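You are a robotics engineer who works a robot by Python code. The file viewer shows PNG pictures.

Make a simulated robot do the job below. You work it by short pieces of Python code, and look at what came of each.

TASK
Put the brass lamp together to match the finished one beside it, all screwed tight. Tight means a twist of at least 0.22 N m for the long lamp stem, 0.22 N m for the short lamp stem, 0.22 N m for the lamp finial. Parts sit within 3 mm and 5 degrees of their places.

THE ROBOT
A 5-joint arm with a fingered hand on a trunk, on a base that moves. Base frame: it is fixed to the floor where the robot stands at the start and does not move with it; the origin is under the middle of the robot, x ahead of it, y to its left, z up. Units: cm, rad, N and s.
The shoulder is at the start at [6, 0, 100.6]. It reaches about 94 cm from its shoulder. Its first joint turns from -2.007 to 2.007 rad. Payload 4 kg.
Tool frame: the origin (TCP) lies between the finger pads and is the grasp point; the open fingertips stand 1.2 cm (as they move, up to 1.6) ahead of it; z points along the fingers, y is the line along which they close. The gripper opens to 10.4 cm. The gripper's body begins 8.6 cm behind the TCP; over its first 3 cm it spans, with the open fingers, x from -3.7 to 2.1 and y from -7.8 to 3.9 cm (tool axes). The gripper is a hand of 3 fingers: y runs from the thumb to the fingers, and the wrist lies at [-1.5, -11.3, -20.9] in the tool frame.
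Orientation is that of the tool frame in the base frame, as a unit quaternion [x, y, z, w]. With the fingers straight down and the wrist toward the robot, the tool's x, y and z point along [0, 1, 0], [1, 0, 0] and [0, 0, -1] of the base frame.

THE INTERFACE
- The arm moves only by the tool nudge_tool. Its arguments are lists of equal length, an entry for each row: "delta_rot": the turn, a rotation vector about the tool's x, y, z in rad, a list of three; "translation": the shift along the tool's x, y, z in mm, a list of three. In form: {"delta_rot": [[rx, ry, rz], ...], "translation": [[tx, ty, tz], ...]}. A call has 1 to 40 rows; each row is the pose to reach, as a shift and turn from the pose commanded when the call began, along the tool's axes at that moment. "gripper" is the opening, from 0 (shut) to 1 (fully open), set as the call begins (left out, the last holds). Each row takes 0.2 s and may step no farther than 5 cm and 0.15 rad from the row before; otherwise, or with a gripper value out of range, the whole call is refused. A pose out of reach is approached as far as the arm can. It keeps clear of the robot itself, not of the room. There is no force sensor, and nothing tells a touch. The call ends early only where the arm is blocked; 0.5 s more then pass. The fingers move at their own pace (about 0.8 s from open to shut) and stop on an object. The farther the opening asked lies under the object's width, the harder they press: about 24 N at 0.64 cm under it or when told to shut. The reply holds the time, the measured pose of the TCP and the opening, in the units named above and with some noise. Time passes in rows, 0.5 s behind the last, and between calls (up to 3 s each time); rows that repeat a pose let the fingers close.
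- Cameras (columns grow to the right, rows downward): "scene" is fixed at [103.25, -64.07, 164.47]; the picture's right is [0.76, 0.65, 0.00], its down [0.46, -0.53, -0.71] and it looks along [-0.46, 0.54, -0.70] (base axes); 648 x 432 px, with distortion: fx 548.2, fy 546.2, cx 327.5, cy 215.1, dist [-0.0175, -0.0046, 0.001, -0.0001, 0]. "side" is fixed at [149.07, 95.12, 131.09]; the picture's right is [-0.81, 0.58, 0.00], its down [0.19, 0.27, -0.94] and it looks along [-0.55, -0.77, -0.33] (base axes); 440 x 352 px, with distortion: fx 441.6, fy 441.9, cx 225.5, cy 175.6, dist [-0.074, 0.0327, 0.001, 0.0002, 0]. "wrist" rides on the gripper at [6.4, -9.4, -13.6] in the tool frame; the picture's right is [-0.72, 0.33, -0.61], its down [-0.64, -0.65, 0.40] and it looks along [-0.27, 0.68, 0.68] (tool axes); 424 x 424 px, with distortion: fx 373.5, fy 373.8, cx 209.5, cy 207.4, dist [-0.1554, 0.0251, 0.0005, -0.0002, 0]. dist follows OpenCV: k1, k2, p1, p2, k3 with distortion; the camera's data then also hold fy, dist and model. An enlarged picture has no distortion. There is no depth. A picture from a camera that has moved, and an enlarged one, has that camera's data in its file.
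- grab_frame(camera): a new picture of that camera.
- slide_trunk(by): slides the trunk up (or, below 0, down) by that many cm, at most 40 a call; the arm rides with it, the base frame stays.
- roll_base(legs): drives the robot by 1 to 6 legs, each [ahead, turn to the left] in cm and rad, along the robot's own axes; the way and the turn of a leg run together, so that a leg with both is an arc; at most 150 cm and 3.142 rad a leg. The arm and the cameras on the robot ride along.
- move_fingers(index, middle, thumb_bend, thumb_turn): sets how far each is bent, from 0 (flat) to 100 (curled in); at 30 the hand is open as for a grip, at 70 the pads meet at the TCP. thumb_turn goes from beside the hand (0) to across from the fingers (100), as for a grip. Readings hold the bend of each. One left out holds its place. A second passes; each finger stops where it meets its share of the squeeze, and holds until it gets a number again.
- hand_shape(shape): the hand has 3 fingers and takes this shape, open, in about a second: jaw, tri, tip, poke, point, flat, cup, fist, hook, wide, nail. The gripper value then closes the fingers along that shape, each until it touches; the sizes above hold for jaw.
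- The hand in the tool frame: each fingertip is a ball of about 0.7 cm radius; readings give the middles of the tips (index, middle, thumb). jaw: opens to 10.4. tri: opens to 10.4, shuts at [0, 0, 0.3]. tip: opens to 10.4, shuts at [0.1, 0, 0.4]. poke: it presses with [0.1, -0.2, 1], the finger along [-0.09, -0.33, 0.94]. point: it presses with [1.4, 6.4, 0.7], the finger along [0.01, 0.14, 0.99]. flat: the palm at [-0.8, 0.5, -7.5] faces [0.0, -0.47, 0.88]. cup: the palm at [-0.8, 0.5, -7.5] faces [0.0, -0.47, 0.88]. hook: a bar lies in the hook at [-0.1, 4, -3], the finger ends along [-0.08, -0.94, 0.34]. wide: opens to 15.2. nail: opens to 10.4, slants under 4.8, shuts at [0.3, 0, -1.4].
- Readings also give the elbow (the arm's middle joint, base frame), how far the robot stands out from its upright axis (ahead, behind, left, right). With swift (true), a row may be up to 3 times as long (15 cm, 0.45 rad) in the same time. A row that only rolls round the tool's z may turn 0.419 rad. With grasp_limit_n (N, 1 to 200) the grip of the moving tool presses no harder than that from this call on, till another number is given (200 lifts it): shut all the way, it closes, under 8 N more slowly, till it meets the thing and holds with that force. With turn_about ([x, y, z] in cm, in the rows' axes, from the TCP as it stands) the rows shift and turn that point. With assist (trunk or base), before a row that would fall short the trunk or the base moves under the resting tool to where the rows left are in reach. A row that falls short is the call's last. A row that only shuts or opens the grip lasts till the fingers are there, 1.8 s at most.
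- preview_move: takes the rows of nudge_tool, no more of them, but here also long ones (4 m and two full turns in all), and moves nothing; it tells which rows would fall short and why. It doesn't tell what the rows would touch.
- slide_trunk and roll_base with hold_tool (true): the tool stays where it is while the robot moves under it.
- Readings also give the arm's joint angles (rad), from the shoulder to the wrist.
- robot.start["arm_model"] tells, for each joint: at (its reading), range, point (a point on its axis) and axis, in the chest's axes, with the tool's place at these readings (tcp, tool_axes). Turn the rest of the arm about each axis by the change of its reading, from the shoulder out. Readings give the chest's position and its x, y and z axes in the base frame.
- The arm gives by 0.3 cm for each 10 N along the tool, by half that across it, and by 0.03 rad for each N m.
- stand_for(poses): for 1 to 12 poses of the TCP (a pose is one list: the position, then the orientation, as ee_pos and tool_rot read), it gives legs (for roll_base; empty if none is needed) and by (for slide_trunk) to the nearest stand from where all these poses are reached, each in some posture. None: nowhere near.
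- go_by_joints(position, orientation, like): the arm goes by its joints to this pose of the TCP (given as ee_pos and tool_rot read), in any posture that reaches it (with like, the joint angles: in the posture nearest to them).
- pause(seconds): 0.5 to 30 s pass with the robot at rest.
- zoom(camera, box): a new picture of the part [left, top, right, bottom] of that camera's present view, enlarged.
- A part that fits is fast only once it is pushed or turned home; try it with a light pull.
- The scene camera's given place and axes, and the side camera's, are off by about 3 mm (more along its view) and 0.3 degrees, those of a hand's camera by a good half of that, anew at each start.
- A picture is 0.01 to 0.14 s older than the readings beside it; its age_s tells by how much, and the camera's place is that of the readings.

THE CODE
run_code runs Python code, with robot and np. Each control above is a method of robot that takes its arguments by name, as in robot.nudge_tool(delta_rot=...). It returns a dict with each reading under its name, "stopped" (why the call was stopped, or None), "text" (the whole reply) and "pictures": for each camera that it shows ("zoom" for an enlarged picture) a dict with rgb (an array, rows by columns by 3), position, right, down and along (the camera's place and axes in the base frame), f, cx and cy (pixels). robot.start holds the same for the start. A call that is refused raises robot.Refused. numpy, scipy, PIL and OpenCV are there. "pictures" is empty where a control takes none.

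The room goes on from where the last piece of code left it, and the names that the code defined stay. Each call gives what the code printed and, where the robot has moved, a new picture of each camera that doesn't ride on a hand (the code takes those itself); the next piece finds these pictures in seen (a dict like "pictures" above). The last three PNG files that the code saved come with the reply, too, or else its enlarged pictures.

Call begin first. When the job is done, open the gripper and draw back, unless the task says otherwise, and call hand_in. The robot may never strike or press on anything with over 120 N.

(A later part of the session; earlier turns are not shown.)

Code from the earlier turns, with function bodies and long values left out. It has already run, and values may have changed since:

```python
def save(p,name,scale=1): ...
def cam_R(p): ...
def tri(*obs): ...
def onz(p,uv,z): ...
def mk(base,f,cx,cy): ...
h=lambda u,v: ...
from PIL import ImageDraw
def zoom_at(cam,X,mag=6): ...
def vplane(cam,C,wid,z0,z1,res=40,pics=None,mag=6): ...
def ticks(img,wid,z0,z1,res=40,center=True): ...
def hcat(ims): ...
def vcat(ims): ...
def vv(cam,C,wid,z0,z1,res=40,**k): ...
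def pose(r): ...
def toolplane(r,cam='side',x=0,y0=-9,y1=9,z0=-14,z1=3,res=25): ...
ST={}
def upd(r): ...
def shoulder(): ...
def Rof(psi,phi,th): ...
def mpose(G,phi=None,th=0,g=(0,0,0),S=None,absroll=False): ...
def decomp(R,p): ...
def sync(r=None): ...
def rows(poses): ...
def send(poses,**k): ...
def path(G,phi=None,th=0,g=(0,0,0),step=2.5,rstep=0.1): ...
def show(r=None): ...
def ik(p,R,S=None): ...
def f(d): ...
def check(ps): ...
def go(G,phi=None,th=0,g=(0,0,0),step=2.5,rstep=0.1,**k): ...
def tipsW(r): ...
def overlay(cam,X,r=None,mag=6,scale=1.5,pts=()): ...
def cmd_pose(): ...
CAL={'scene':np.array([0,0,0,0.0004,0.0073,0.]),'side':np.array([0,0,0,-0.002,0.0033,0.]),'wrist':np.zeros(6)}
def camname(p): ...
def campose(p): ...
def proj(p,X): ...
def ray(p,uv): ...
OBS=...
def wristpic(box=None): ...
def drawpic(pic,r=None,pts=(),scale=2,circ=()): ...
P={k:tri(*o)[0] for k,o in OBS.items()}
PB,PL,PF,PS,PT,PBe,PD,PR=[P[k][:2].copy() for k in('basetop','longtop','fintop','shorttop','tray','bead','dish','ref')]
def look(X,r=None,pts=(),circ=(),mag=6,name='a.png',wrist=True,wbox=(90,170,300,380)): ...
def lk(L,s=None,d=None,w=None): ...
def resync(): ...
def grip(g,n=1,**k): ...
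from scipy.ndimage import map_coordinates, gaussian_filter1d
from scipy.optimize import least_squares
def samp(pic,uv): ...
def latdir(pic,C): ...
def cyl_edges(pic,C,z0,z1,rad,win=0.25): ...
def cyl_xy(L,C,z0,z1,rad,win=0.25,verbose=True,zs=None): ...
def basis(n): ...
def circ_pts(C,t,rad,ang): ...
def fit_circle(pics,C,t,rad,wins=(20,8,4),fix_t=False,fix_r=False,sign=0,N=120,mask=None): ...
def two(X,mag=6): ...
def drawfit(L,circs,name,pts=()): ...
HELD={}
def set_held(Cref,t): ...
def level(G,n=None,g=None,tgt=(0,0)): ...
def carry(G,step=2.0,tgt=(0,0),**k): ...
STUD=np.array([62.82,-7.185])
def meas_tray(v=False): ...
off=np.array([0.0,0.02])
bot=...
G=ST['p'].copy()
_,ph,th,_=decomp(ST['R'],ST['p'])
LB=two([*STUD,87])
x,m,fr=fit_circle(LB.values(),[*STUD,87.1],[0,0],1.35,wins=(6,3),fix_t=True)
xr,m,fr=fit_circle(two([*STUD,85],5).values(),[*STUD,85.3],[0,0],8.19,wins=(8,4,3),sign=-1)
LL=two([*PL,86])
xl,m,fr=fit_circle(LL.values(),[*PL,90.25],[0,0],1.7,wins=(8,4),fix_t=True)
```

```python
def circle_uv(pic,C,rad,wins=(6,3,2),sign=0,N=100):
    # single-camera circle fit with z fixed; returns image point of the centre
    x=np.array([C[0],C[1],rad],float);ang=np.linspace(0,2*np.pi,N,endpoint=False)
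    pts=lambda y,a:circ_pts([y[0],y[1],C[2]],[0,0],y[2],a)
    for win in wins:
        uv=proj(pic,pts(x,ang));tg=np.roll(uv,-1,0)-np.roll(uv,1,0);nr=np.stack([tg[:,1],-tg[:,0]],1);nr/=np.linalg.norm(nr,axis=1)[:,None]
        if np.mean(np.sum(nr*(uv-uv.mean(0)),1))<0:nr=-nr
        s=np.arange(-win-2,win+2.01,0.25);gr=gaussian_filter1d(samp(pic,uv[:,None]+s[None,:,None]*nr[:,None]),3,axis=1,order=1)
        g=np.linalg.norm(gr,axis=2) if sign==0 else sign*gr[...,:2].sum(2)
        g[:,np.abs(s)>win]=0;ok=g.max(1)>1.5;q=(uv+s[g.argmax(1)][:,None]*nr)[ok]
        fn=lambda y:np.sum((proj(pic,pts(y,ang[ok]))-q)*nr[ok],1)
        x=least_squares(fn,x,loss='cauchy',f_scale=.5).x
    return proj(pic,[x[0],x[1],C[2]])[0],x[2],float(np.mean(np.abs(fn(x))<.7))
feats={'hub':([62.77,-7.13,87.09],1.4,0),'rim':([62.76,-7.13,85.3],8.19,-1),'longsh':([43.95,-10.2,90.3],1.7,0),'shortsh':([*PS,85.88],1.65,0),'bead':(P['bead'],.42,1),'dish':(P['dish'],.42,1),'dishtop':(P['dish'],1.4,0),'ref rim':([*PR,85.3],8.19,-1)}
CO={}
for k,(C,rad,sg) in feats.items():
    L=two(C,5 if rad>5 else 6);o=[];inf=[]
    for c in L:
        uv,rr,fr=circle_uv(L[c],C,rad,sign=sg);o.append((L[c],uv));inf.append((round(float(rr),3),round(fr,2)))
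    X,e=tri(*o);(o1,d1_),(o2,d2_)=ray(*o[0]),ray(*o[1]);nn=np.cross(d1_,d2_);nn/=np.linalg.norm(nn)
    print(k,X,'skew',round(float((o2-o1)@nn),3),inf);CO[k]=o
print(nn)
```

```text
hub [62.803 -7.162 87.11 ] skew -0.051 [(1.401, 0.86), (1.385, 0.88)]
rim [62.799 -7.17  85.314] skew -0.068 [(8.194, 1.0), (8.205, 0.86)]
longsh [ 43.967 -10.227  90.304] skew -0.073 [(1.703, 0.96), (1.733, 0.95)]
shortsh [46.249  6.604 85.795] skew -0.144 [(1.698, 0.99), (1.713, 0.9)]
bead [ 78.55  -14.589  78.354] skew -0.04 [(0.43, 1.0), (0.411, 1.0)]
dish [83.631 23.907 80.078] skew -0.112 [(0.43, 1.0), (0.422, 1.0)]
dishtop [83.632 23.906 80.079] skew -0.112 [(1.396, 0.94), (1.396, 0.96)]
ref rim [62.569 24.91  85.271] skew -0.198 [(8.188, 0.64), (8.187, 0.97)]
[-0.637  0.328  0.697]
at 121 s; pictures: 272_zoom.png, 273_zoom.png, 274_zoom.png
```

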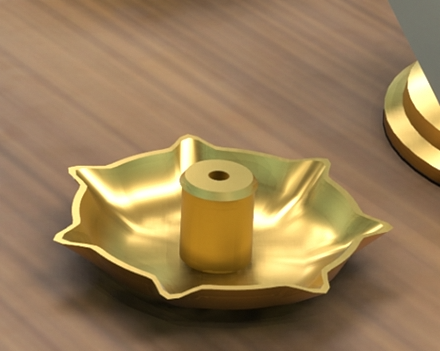

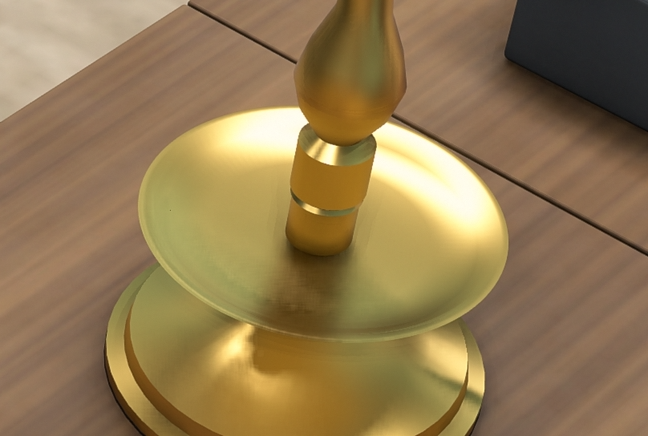

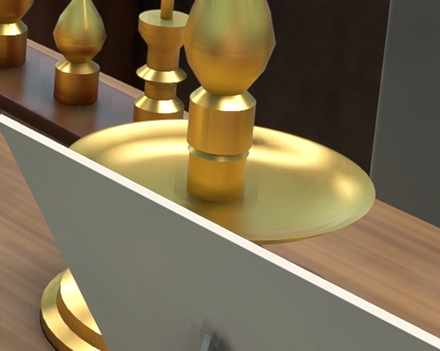

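```python
CO['reftop']=OBS['ref']
CAL0={k:v.copy() for k,v in CAL.items()}
X0={k:tri(*o)[0] for k,o in CO.items()}
def ba(y):
    CAL['scene']=y[:6];CAL['side']=y[6:];rs=[];X={}
    for k,o in CO.items():
        (o1,a),(o2,b)=ray(*o[0]),ray(*o[1]);nn=np.cross(a,b);nn/=np.linalg.norm(nn)
        rs.append((o2-o1)@nn/(0.06 if k=='reftop' else 0.015));X[k]=tri(*o)[0]
    rs+=list((X['rim']-X0['rim'])/0.05)+list((X['bead']-X0['bead'])/0.12)+list((X['longsh']-X0['longsh'])/0.2)
    rs+=[(X['rim'][2]-X['ref rim'][2])/0.03]+list((X['reftop'][:2]-X['ref rim'][:2])/0.07)
    rs+=list(y/np.array([.3,.3,.5,.005,.005,.005]*2))
    return np.array(rs)
so=least_squares(ba,np.r_[CAL0['scene'],CAL0['side']],x_scale=np.array([.3,.3,.5,.005,.005,.005]*2));print(ba(so.x).round(2));print(np.round(so.x*np.array([1,1,1,1e3,1e3,1e3]*2),2))
for k,o in CO.items(): print(k,tri(*o))
xl,m,fr=fit_circle(LL.values(),[*PL,90.25],[0,0],1.7,wins=(8,4),fix_t=True);print('long shoulder',xl,m,fr)
cyl_xy(LL,xl[:2],77.6,79.4,1.68,zs=(78,79.5));cyl_xy(LL,xl[:2],83,83.6,2.35,zs=(82.8,83.5))
LB=two([*STUD,87]);cyl_xy(LB,STUD,84.9,86.2,1.48,zs=(85,86));cyl_xy(LB,STUD,87.3,88.0,.38,.15,zs=(87.3,88.0))
hcat([vv('scene',STUD,6,84,90,80,pics=[LB['scene']]),vv('side',STUD,6,84,90,80,pics=[LB['side']])]).save('a.png')
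```

```text
[ 0.08 -0.65  0.48  0.55 -0.15  0.51  0.52 -1.48  0.68  0.03 -0.03 -0.08 -0.1   0.19 -0.34  0.1  -0.01  0.02 -0.07  0.34  0.34 -0.1  -0.67  0.15  0.53  1.38
 -0.   -0.62 -0.96  0.    0.03  0.37  0.57]
[-0.03 -0.2   0.08  2.66  6.88 -0.02 -0.19 -0.29  0.    0.16  1.83  2.83]
hub (array([62.807, -7.166, 87.108]), [0.001, 0.001])
rim (array([62.8  , -7.171, 85.31 ]), [0.005, 0.005])
longsh (array([ 43.987, -10.23 ,  90.307]), [0.004, 0.004])
shortsh (array([46.266,  6.581, 85.818]), [0.004, 0.004])
bead (array([ 78.539, -14.566,  78.313]), [0.001, 0.001])
dish (array([83.621, 23.856, 80.107]), [0.004, 0.004])
dishtop (array([83.622, 23.855, 80.107]), [0.004, 0.004])
ref rim (array([62.571, 24.854, 85.312]), [0.011, 0.011])
reftop (array([ 62.595,  24.878, 123.31 ]), [0.02, 0.02])
long shoulder [ 43.995 -10.229  90.315   0.      0.      1.7  ] 0.22549500710907716 0.9375
cyl [ 43.98  -10.216] [(0.0, 1.684, [19.600000381469727, 23.700000762939453]), (0.02, 1.687, [11.5, 16.399999618530273])]
cyl [ 43.982 -10.222] [(-0.003, 2.374, [26.100000381469727, 14.199999809265137]), (0.014, 2.371, [15.399999618530273, 3.5])]
cyl [62.793 -7.164] [(-0.01, 1.485, [32.0, 36.70000076293945]), (0.034, 1.488, [13.600000381469727, 16.100000381469727])]
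cyl [62.822 -7.183] [(0.003, 0.388, [33.20000076293945, 35.5]), (0.0, 0.324, [15.399999618530273, 22.100000381469727])]
at 121 s; pictures: a.png
```

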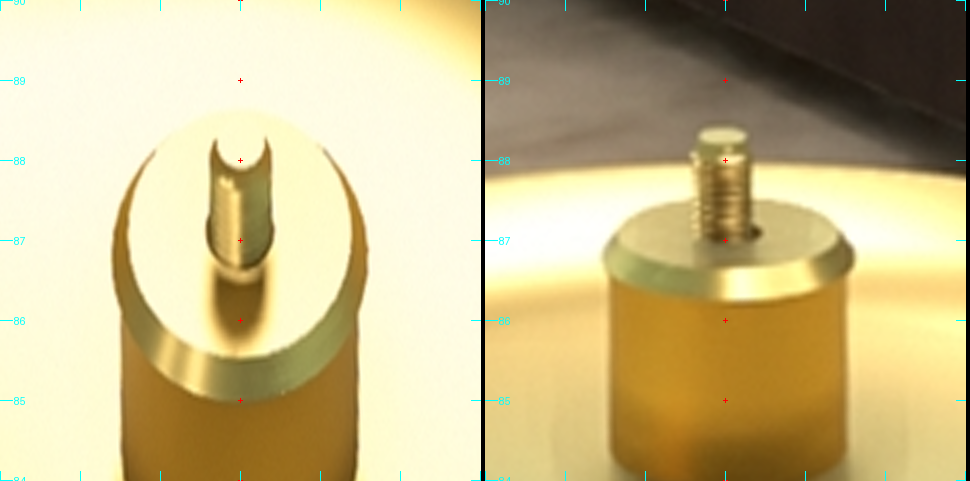

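```python
STUD=np.array([62.85,-7.21]);PL=np.array([43.985,-10.225])
gO=np.array([0.0,0.15,0])
r=go([*PL,104],g=gO,gripper=0.56);r=go([*PL,97],g=gO,step=1.2);show()
L=look([*PL,93],r,[[*PL,90.31]],wbox=(50,180,290,420))
```

```text
t 124.8 ee [ 43.81 -10.22  96.85] err [-0.031 -0.039 -0.15 ] roterr [-0.003 -0.002  0.003] toolz [ 0.002 -0.003 -1.   ] open 5.64 tips [[0.7, 3.57, 0.43], [-0.93, 3.54, 0.4], [-0.02, -3.69, 0.26]] q [0.293, 0.04, 0.0, 2.477, 0.0, -0.024, -0.002] chest [-1.06, 0.03, 110.63]
at 125 s; pictures: scene, side, a.png, w.png
```

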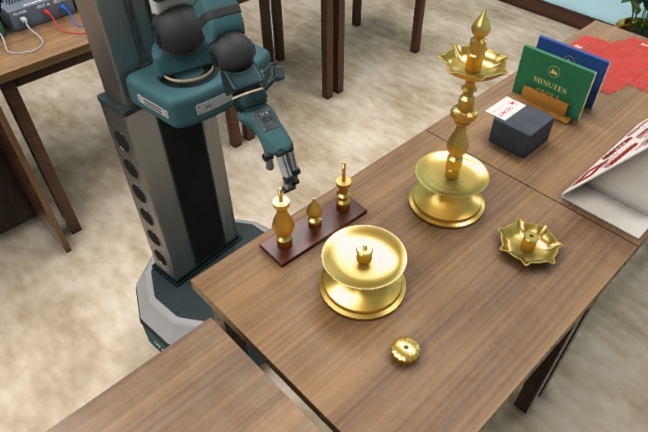

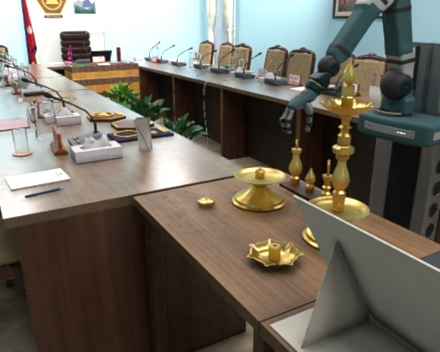

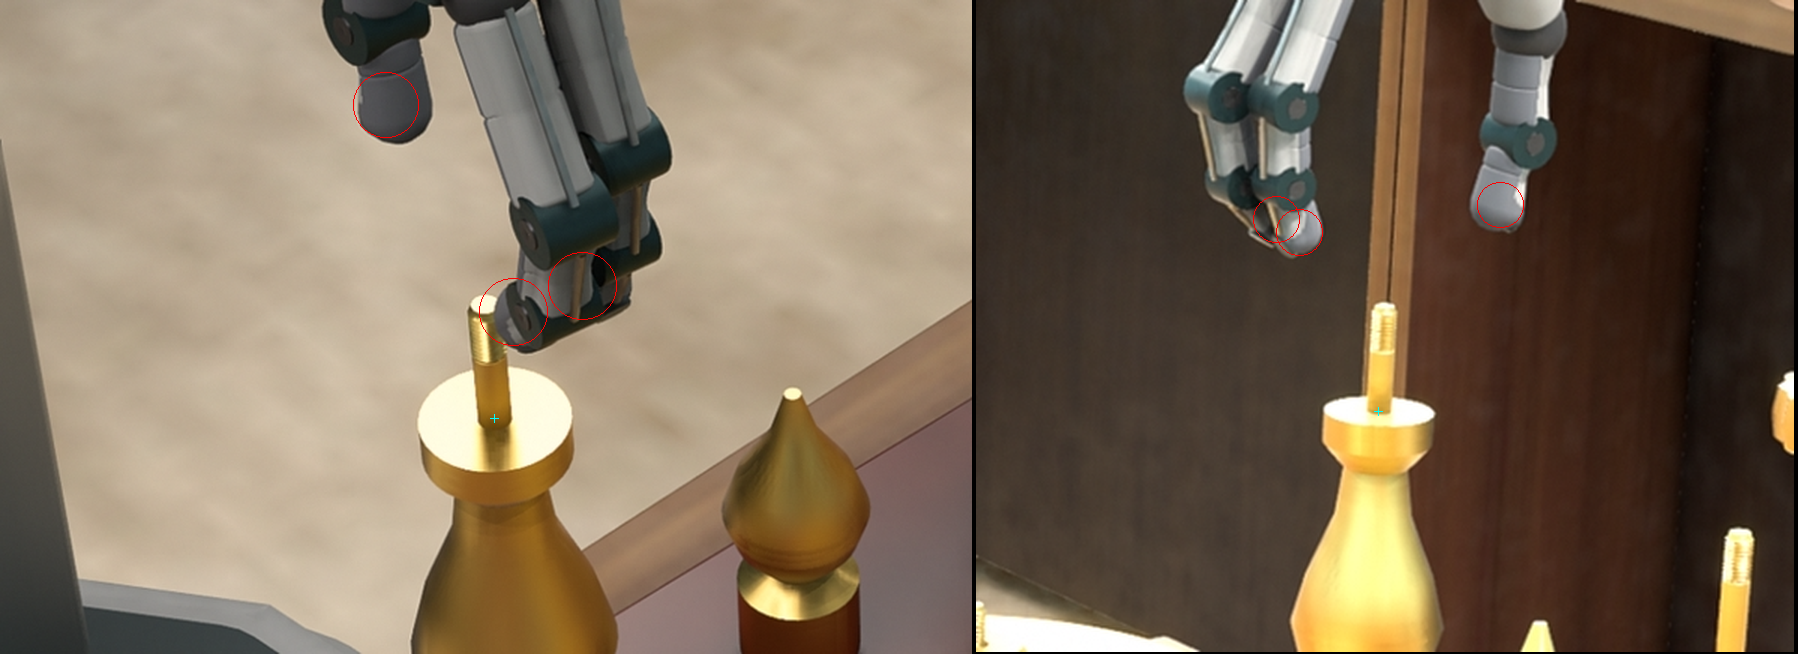

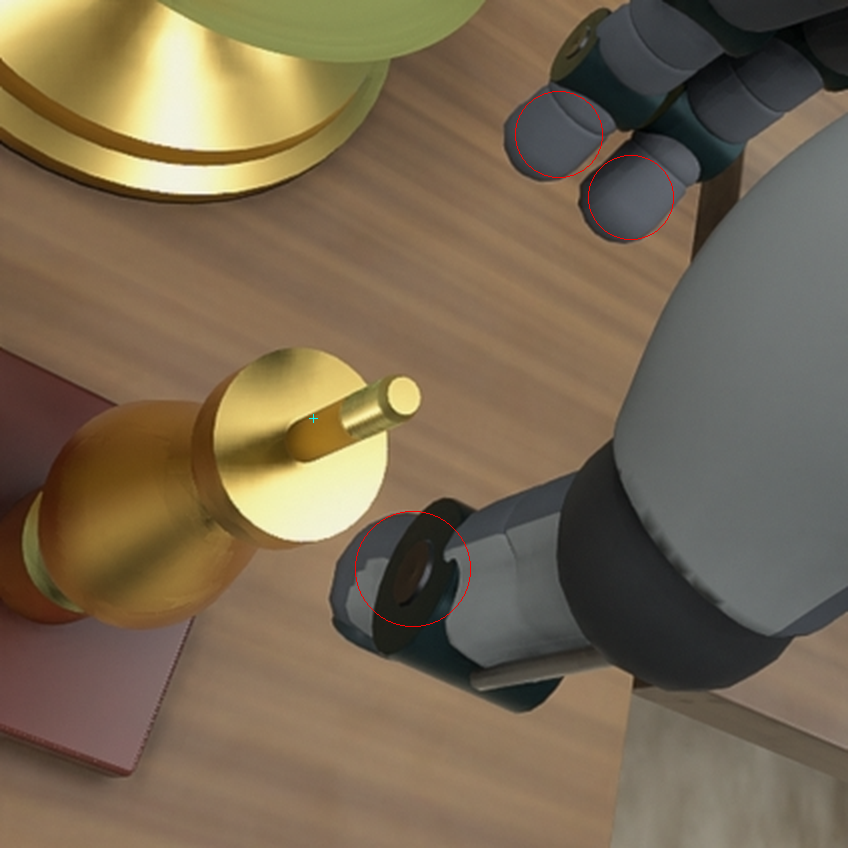

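```python
# wrist camera in the tool frame (averaged), so that noise of the readings drops out
acc=[]
for i in range(1):
    w=wristpic();p_,R_=pose(ST['r']);print(R_.T@(np.array(w['position'])-p_),np.array([w['right'],w['down'],w['along']])@R_)
WC=dict(position=np.array([6.4,-9.4,-13.6]),right=np.array([-0.724,0.325,-0.609]),down=np.array([-0.637,-0.654,0.407]),along=np.array([-0.266,0.683,0.680]))
def wtool(pic):
    q=dict(pic);q.update(WC);q['cam']='wrist';return q
wt=wtool(wristpic((90,170,300,380)))
print('tray hole predicted',(proj(wt,[-0.08,0.09,-0.77])+.5)*2-.5,'seen',(455,400))
gO=np.array([0.08,0.18,0])
for z in [94,91.5,90.2]:
    r=go([*PL,z],g=gO,step=0.6)
show()
L=look([*PL,90],r,[[*PL,90.31]]);wt=wtool(L['wrist']);drawpic(wt,None,[[-0.05,0.1,-0.11]],circ=[([-0.05,0.1,-0.11],1.7)]).save('w.png')
```

```text
[  6.303  -9.444 -13.345] [[-0.72   0.326 -0.612]
 [-0.64  -0.652  0.406]
 [-0.267  0.684  0.679]]
tray hole predicted [[480.685 415.342]] seen (455, 400)
t 128.8 ee [ 43.95 -10.48  90.06] err [ 0.161 -0.231 -0.14 ] roterr [-0.005 -0.004  0.005] toolz [ 0.004 -0.005 -1.   ] open 5.64 tips [[0.7, 3.57, 0.43], [-0.93, 3.54, 0.4], [-0.02, -3.69, 0.26]] q [0.297, 0.258, 0.0, 2.503, 0.0, -0.269, -0.005] chest [-1.04, 0.02, 110.63]
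at 129 s; pictures: scene, side, a.png, w.png
```

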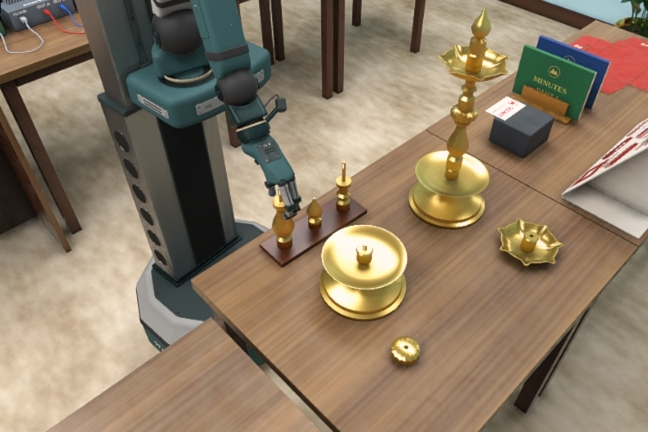

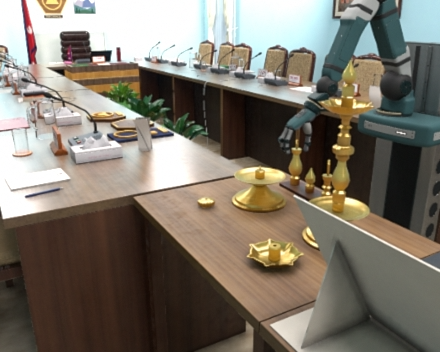

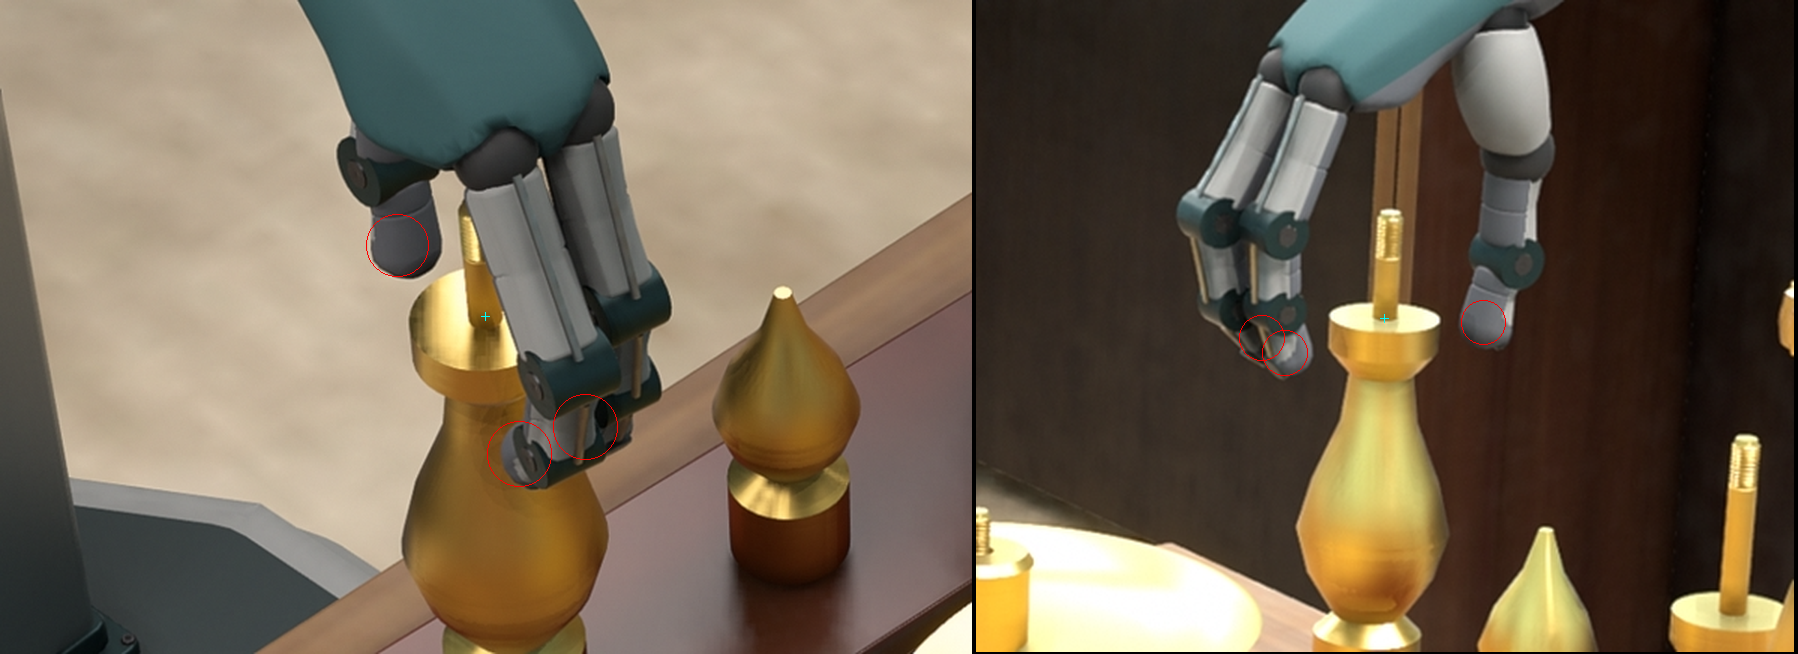

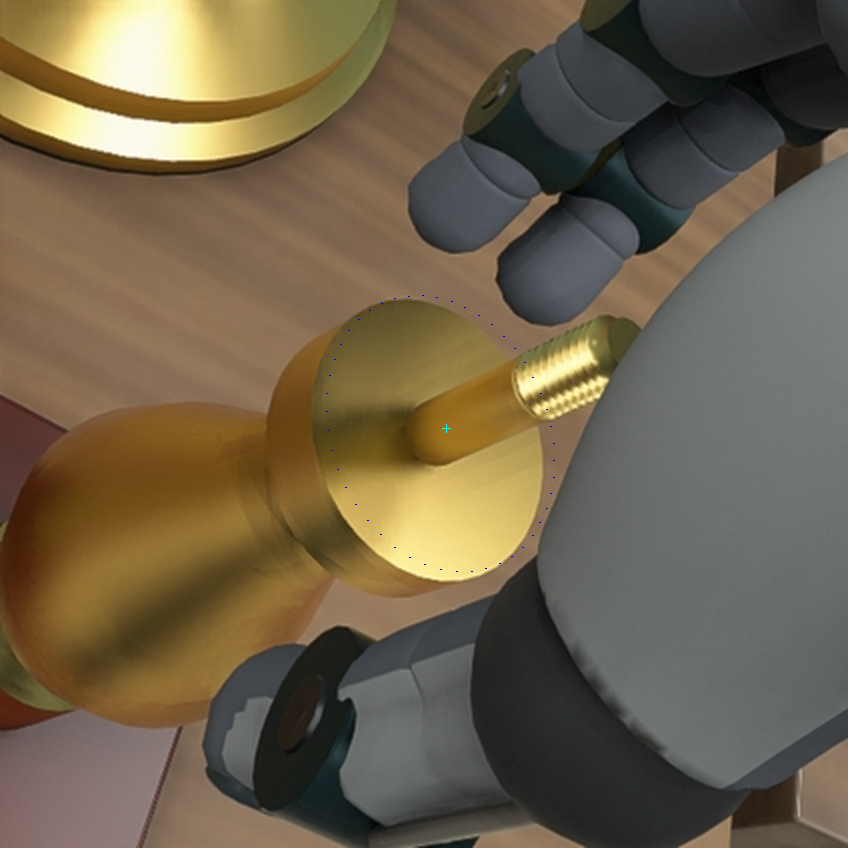

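```python
gO=np.array([0.2,0.3,0]);r=go([*PL,90.2],g=gO,step=0.6)
r=grip(0.38,3,grasp_limit_n=4);show()
r=grip(0,5,grasp_limit_n=4);show()
r=grip(0,3,grasp_limit_n=16);show()
L=look([*PL,87],r,[[*PL,90.31]],name='b.png');
cyl_xy(L,PL,83,83.6,2.35,zs=(82.8,83.5))
for z in [90.6,91.2]:
    r=go([*PL,z],g=gO,step=0.2);show()
L=look([*PL,85],r,[[*PL,91.31]]);
cyl_xy(L,PL,84,84.6,2.35,zs=(83.8,84.5));cyl_xy(L,PL,78.6,80.4,1.68,zs=(79,80.5))
```

```text
t 130.8 ee [ 43.78 -10.41  90.12] err [ 0.141 -0.082 -0.08 ] roterr [-0.002 -0.004 -0.002] toolz [ 0.004 -0.002 -1.   ] open 3.83 tips [[0.76, 2.58, 0.43], [-0.94, 2.67, 0.45], [0.02, -2.73, 0.36]] q [0.298, 0.253, 0.0, 2.506, 0.0, -0.267, 0.0] chest [-1.05, 0.03, 110.63]
t 132.4 ee [ 43.76 -10.4   90.09] err [ 0.121 -0.072 -0.11 ] roterr [-0.002 -0.004 -0.002] toolz [ 0.004 -0.002 -1.   ] open 2.95 tips [[0.87, 2.21, 0.35], [-0.92, 2.16, 0.41], [0.0, -2.16, 0.32]] q [0.298, 0.253, 0.0, 2.508, 0.0, -0.267, 0.0] chest [-1.04, 0.03, 110.63]
t 133.4 ee [ 43.74 -10.42  90.11] err [ 0.101 -0.092 -0.09 ] roterr [-0.002 -0.004 -0.002] toolz [ 0.004 -0.002 -1.   ] open 2.53 tips [[0.99, 2.04, 0.35], [-0.9, 1.88, 0.39], [0.0, -2.18, 0.29]] q [0.3, 0.253, 0.0, 2.508, 0.0, -0.269, 0.0] chest [-1.05, 0.02, 110.63]
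cyl [ 43.984 -10.227] [(-0.003, 2.371, [25.799999237060547, 15.800000190734863]), (-0.001, 2.366, [16.799999237060547, 2.700000047683716])]
t 134.2 ee [ 43.84 -10.34  90.3 ] err [ 0.201 -0.012 -0.3  ] roterr [-0.    -0.003 -0.002] toolz [ 0.003 -0.    -1.   ] open 2.46 tips [[0.88, 2.08, 0.41], [-0.9, 1.88, 0.39], [0.0, -2.18, 0.29]] q [0.298, 0.246, 0.0, 2.506, 0.0, -0.258, 0.0] chest [-1.01, 0.02, 110.62]
t 135.4 ee [ 43.82 -10.27  91.07] err [ 0.181  0.058 -0.13 ] roterr [-0.002 -0.004 -0.002] toolz [ 0.004 -0.002 -1.   ] open 2.45 tips [[0.88, 2.08, 0.41], [-0.9, 1.88, 0.39], [0.0, -2.18, 0.29]] q [0.298, 0.216, 0.0, 2.508, 0.0, -0.232, 0.0] chest [-1.04, 0.03, 110.63]
cyl [ 43.922 -10.171] [(-0.003, 2.371, [29.0, 8.600000381469727]), (0.083, 2.368, [15.199999809265137, 3.4000000953674316])]
cyl [ 43.899 -10.171] [(-0.018, 1.682, [18.299999237060547, 23.700000762939453]), (0.099, 1.689, [9.5, 9.399999618530273])]
at 135 s; pictures: scene, side, b.png, a.png, w.png
```

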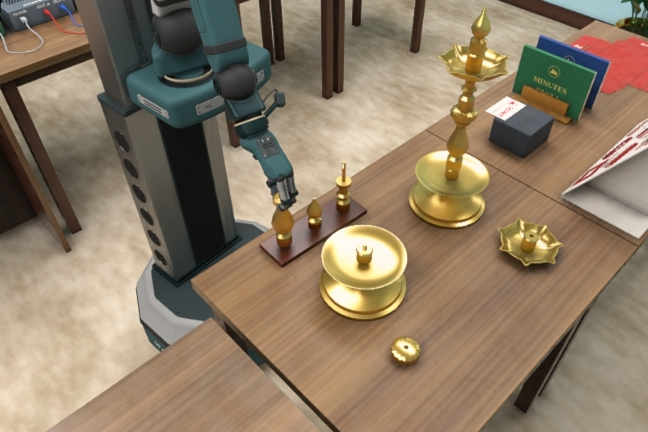

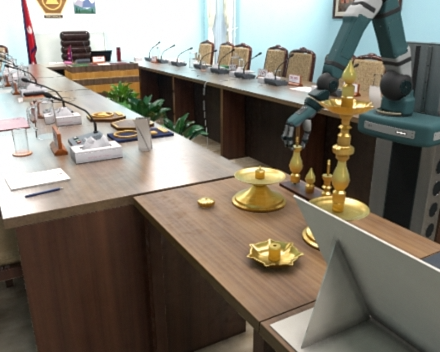

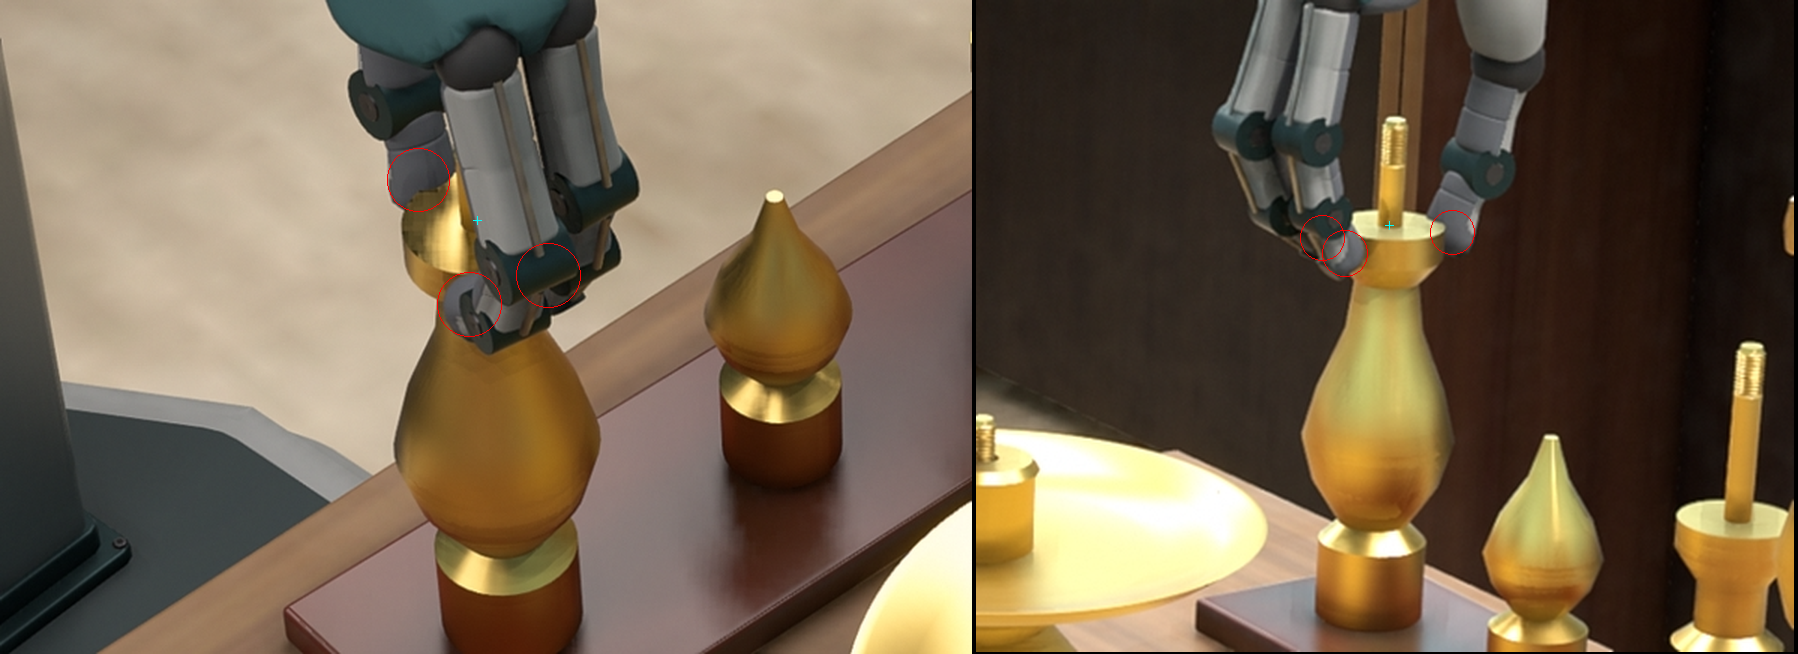

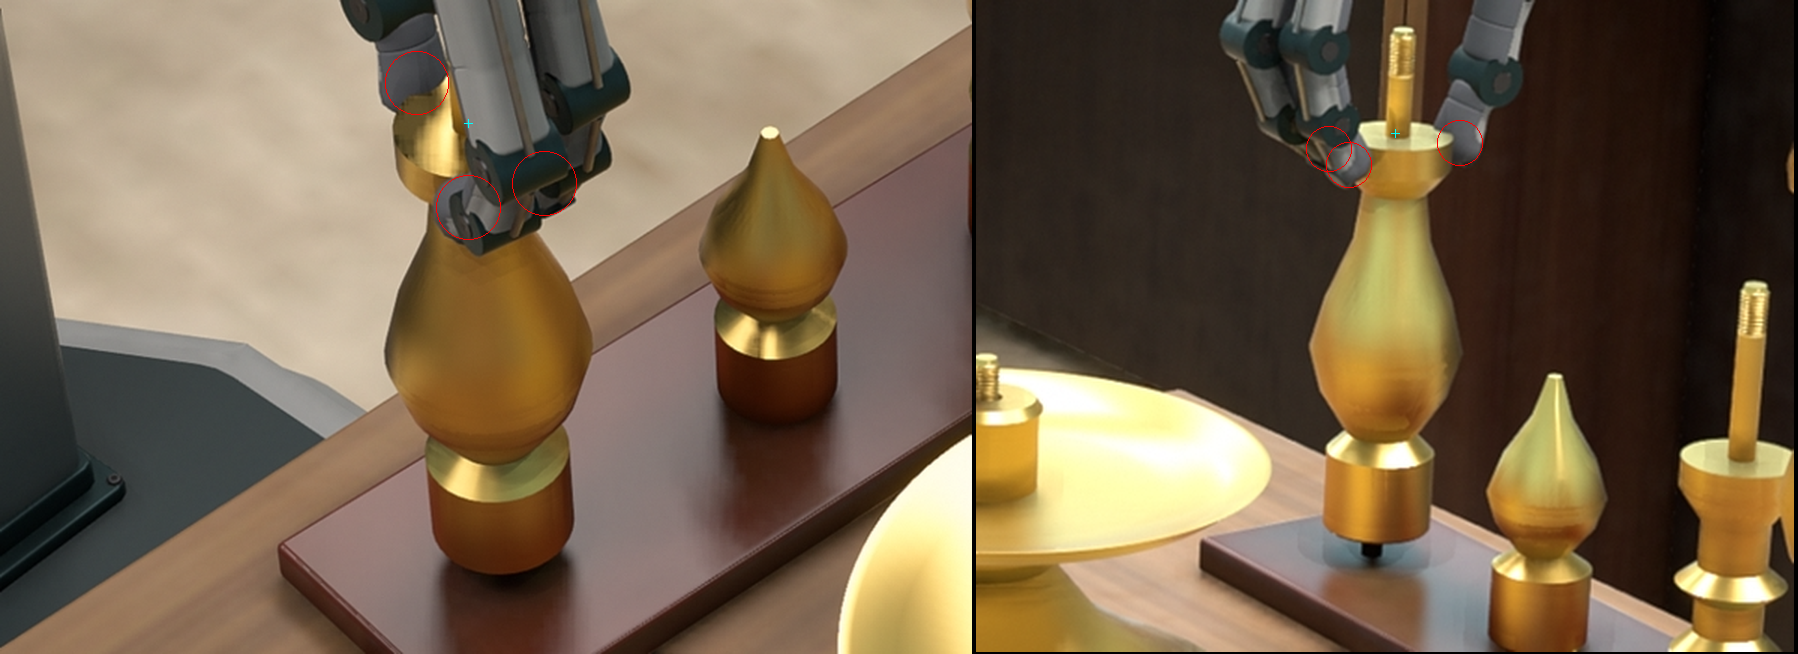

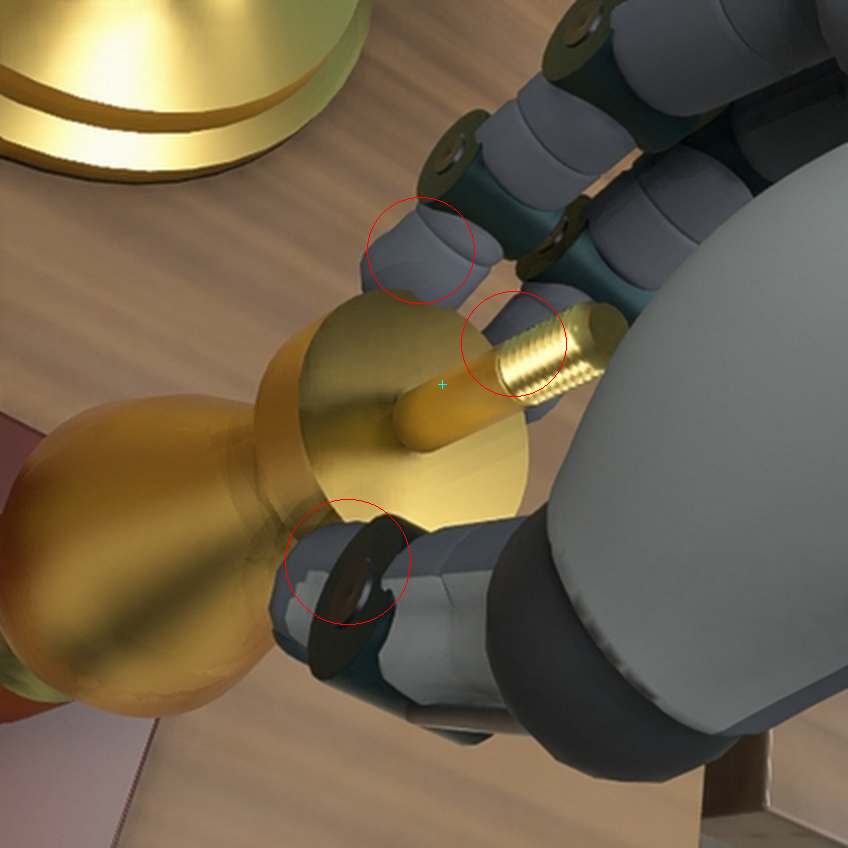

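```python
r=go([*PL,94],g=gO,step=0.3);show()
# bodies of revolution: silhouettes of cone pieces (z0,r0,z1,r1) and visible edge circles (z,r,kind)
def model_pts(pic,x,M):
    C=x[:3];e1,e2,n=basis(np.array([x[3],x[4],1.]));o,_=campose(pic);v=o-C;hz=v@n;vh=v-hz*n;D=np.linalg.norm(vh);u=vh/D;w=np.cross(n,u)
    Ps=[];Ts=[]
    for z0,r0,z1,r1 in M.get('cones',[]):
        k=(r1-r0)/(z1-z0);c=(r0+k*(hz-z0))/D
        if abs(c)>=.95: continue
        for sg in(-1,1):
            d=c*u+sg*np.sqrt(1-c*c)*w
            for s in np.linspace(.12,.88,max(3,int(abs(z1-z0)*5))):
                Ps.append(C+(z0+s*(z1-z0))*n+(r0+s*(r1-r0))*d);Ts.append(n+k*d)
    for z,rad,kind in M.get('circles',[]):
        for a in (np.linspace(-1.15,1.15,16) if kind=='front' else np.linspace(0,2*np.pi,32,endpoint=False)):
            Ps.append(C+z*n+rad*(np.cos(a)*u+np.sin(a)*w));Ts.append(-np.sin(a)*u+np.cos(a)*w)
    return np.array(Ps),np.array(Ts)
def fit_body(pics,x0,M,wins=(10,5,2.5),fix_t=False):
    x=np.array(x0,float)
    for win in wins:
        obs=[]
        for pic in pics:
            Pp,T=model_pts(pic,x,M);uv=proj(pic,Pp);tg=proj(pic,Pp+.01*T)-uv;nr=np.stack([tg[:,1],-tg[:,0]],1);nr/=np.linalg.norm(nr,axis=1)[:,None]
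            s=np.arange(-win-2,win+2.01,0.25);g=np.linalg.norm(gaussian_filter1d(samp(pic,uv[:,None]+s[None,:,None]*nr[:,None]),3,axis=1,order=1),axis=2)
            g[:,np.abs(s)>win]=0;H,W=pic['rgb'].shape[:2]
            ok=(uv[:,0]>win)&(uv[:,0]<W-win)&(uv[:,1]>win)&(uv[:,1]<H-win)&(g.max(1)>1.0)
            obs.append((pic,ok,(uv+s[g.argmax(1)][:,None]*nr)[ok],nr[ok]))
        xx=x.copy()
        def res(y):
            o=[]
            for pic,ok,q,nr in obs:
                Pp=model_pts(pic,y,M)[0]
                o.append(np.sum((proj(pic,Pp[ok])-q)*nr,1) if len(Pp)==len(ok) else np.zeros(ok.sum()))
            return np.concatenate(o+[(y[3:5]-xx[3:5])*(1e5 if fix_t else 1)])
        x=least_squares(res,x,loss='cauchy',f_scale=max(.5,win/6),x_scale=[1,1,1,.1,.1]).x
    rr=res(x)[:-2];return x,float(np.mean(np.abs(rr)<1))
def drawbody(L,x,M,name='a.png',r=None):
    ims=[]
    for c,sc in(('scene',1.5),('side',1.86)):
        im=drawpic(L[c],r,(),sc);d=ImageDraw.Draw(im)
        for u,v in (proj(L[c],model_pts(L[c],x,M)[0])+.5)*sc-.5: d.rectangle([u-.5,v-.5,u+.5,v+.5],fill=(0,0,255))
        ims.append(im)
    o=hcat(ims)
    if name:o.save(name)
    return o
img,_,_=vplane('side',PL,6,76,95,50,pics=[LL['side']]);a=ticks(img,6,76,95,50)
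img,_,_=vplane('scene',PL,6,74,93,50,pics=[LL['scene']]);b=ticks(img,6,74,93,50)
hcat([a,b]).save('b.png')
for z in np.arange(77.8,90.4,.4):
    rad=np.interp(z,[77,79.9,80.5,81.9,83.4,85,87,88.5,89.5,91],[1.68,1.68,1.1,1.95,2.37,1.95,1.2,1.03,1.7,1.7])
    c,rr,_,q=cyl_edges(LL['side'],PL,z-.05,z+.05,rad,.25);print(round(z,1),round(c,2),round(rr,3),end=' | ')
L=look([*PL,86],r,wrist=False)
```

```text
t 137.6 ee [ 43.86 -10.35  93.78] err [ 0.221 -0.022 -0.22 ] roterr [-0.002 -0.004 -0.002] toolz [ 0.004 -0.002 -1.   ] open 2.45 tips [[0.88, 2.08, 0.41], [-0.9, 1.88, 0.39], [0.0, -2.18, 0.29]] q [0.298, 0.127, 0.0, 2.498, 0.0, -0.131, 0.0] chest [-1.02, 0.02, 110.63]
77.8 0.02 1.685 | 78.2 0.01 1.688 | 78.6 0.01 1.691 | 79.0 0.01 1.683 | 79.4 0.01 1.691 | 79.8 0.04 1.651 | 80.2 0.15 1.413 | 80.6 0.01 1.191 | 81.0 0.01 1.442 | 81.4 0.01 1.705 | 81.8 -0.0 1.952 | 82.2 -0.0 2.086 | 82.6 -0.0 2.201 | 83.0 -0.0 2.315 | 83.4 0.01 2.388 | 83.8 0.01 2.296 | 84.2 -0.0 2.185 | 84.6 0.0 2.087 | 85.0 0.0 1.984 | 85.4 0.01 1.826 | 85.8 0.01 1.669 | 86.2 0.01 1.506 | 86.6 0.01 1.342 | 87.0 0.01 1.196 | 87.4 0.0 1.139 | 87.8 0.01 1.096 | 88.2 0.0 1.036 | 88.6 0.01 1.124 | 89.0 0.01 1.495 | 89.4 0.0 1.696 | 89.8 0.01 1.715 | 90.2 -0.0 1.679 |
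at 138 s; pictures: scene, side, b.png, a.png
```

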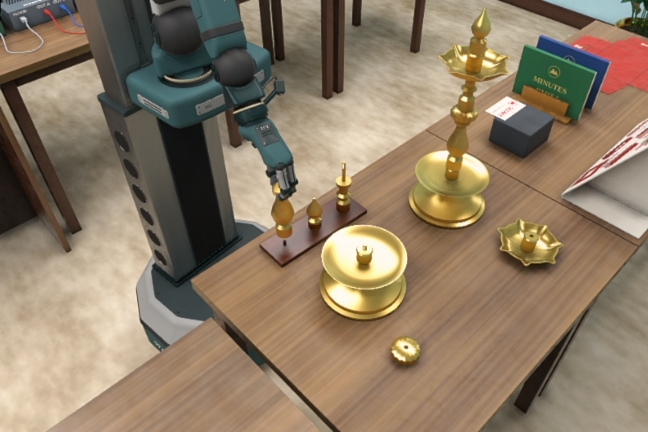

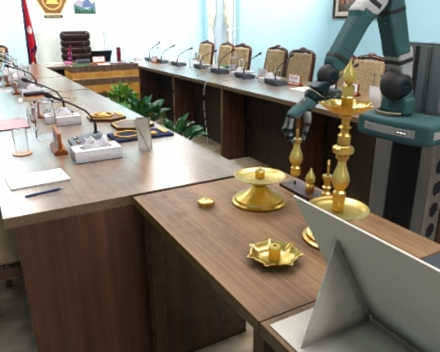

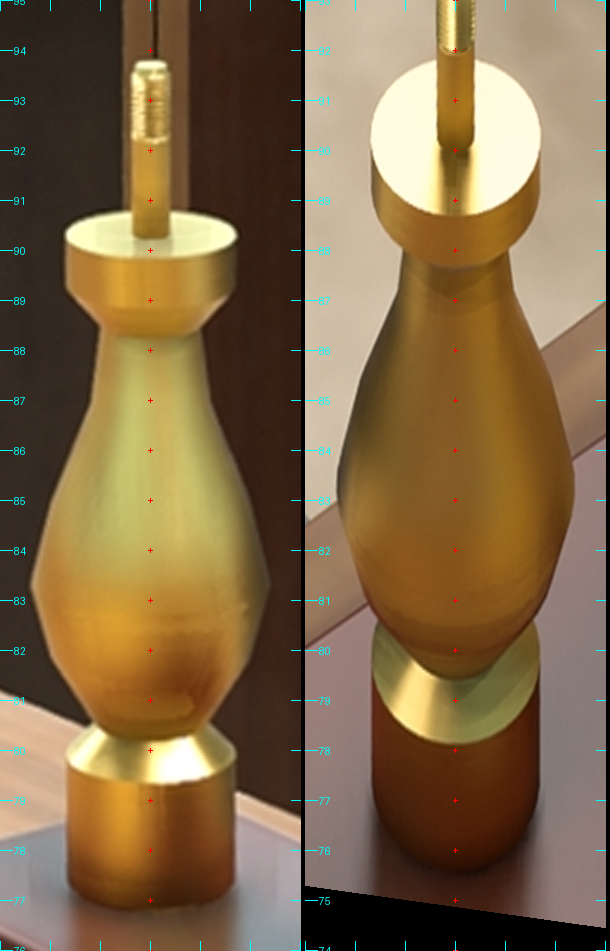

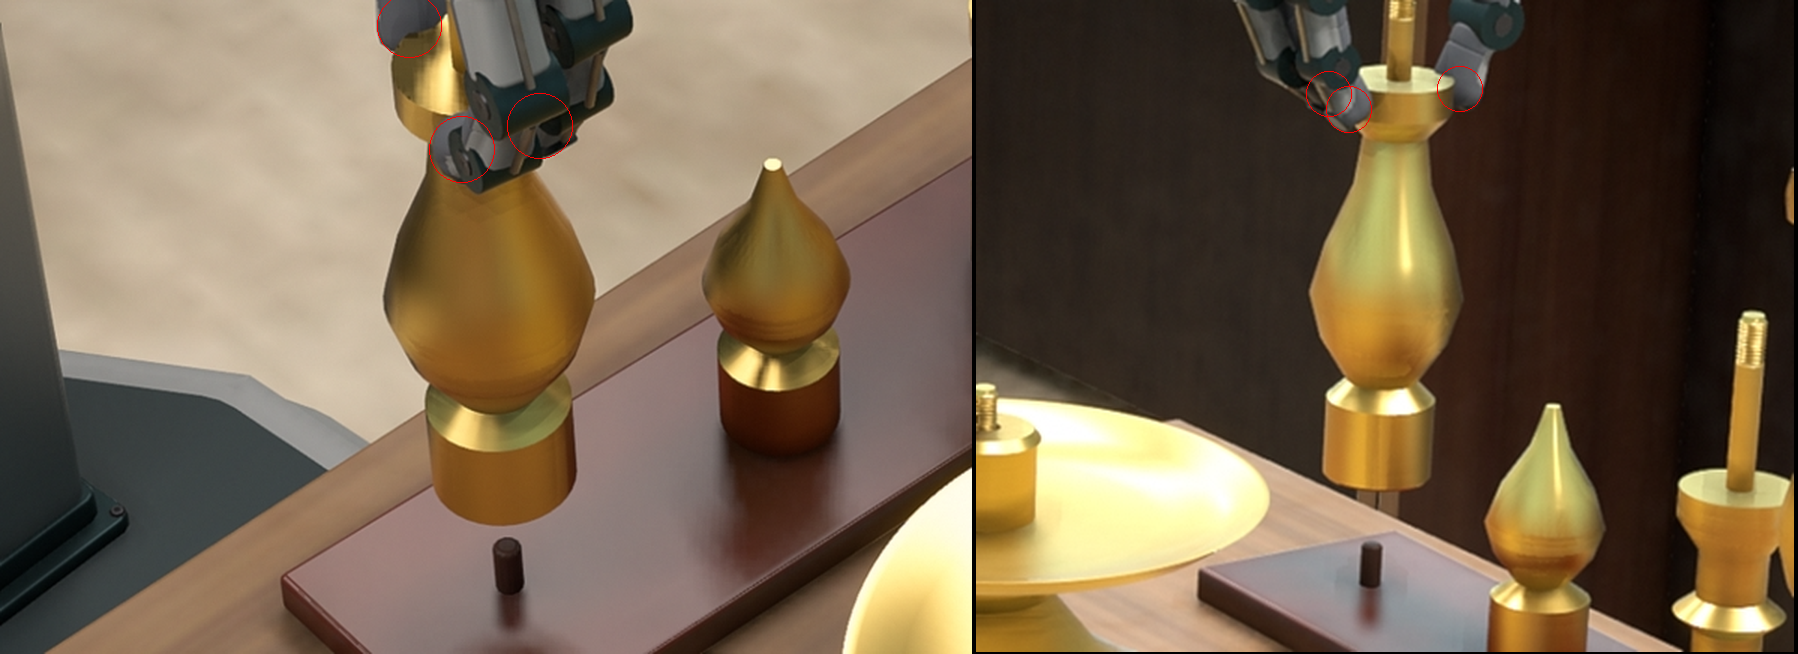

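```python
MLONG=dict(cones=[(0,1.685,2.5,1.685),(0,1.685,2.5,1.685),(3.4,1.3,4.45,1.97),(4.45,1.97,5.9,2.39),(5.9,2.39,7.6,1.97),(7.6,1.97,9.55,1.19),(9.55,1.19,10.6,1.07),(13.4,.385,16.0,.385)],circles=[(0,1.685,'front'),(2.52,1.685,'front'),(12.9,1.7,'front')])
x,fr=fit_body(LL.values(),[*PL,77.4,0,0],MLONG);print('on stand',x,fr)
x,fr=fit_body([L['scene'],L['side']],[*PL,81.1,0,0],MLONG);print('held',x,fr)
set_held(x[:3],x[3:5]);print(HELD)
def meas(M,hc,name='a.png',x0=None,wins=(10,5,2.5),pr=True,mag=6):
    if x0 is None:
        G=ST['p']+ST['R']@HELD['g'];n=ST['R']@HELD['n'];x0=[*G,n[0]/n[2],n[1]/n[2]]
    L=two(np.array(x0[:3])+[0,0,hc],mag);x,fr=fit_body(L.values(),x0,M,wins);ST['L']=L
    if name: drawbody(L,x,M,name)
    if pr: print('bottom',x[:3],'off',x[:2]-STUD,'tilt',x[3:5],'exp',np.array(x0[:3]),round(fr,2))
    return x
G=ST['p']+ST['R']@HELD['g']
carry([G[0]+1,G[1],90.3],step=1);r=carry([*STUD,90.3],step=1.2);x=meas(MLONG,6.5);set_held(x[:3],x[3:5])
r=carry([*STUD,88.9],step=0.4);x=meas(MLONG,6.5);show()
```

```text
on stand [ 43.978 -10.212  77.409   0.     -0.001] 0.9654255319148937
held [ 44.033 -10.138  81.155   0.004   0.001] 0.9022988505747126
{'g': array([ 0.298,  0.32 , 12.845]), 'n': array([ 0.002,  0.003, -1.   ])}
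bottom [62.757 -7.598 90.116] off [-0.093 -0.388] tilt [-0.006  0.024] exp [62.85 -7.21 90.3 ] 0.91
bottom [62.763 -7.268 88.985] off [-0.087 -0.058] tilt [0.004 0.005] exp [62.85 -7.21 88.9 ] 0.95
t 144.9 ee [ 62.68  -7.47 101.82] err [ 0.078 -0.088 -0.108] roterr [-0.003  0.001  0.002] toolz [-0.002  0.022 -1.   ] open 2.46 tips [[0.96, 2.02, 0.39], [-0.91, 1.76, 0.31], [-0.08, -2.09, 0.33]] q [0.155, 0.38, 0.0, 1.82, 0.0, 0.3, 0.037] chest [-1.01, 0.02, 110.63]
at 145 s; pictures: scene, side, a.png
```

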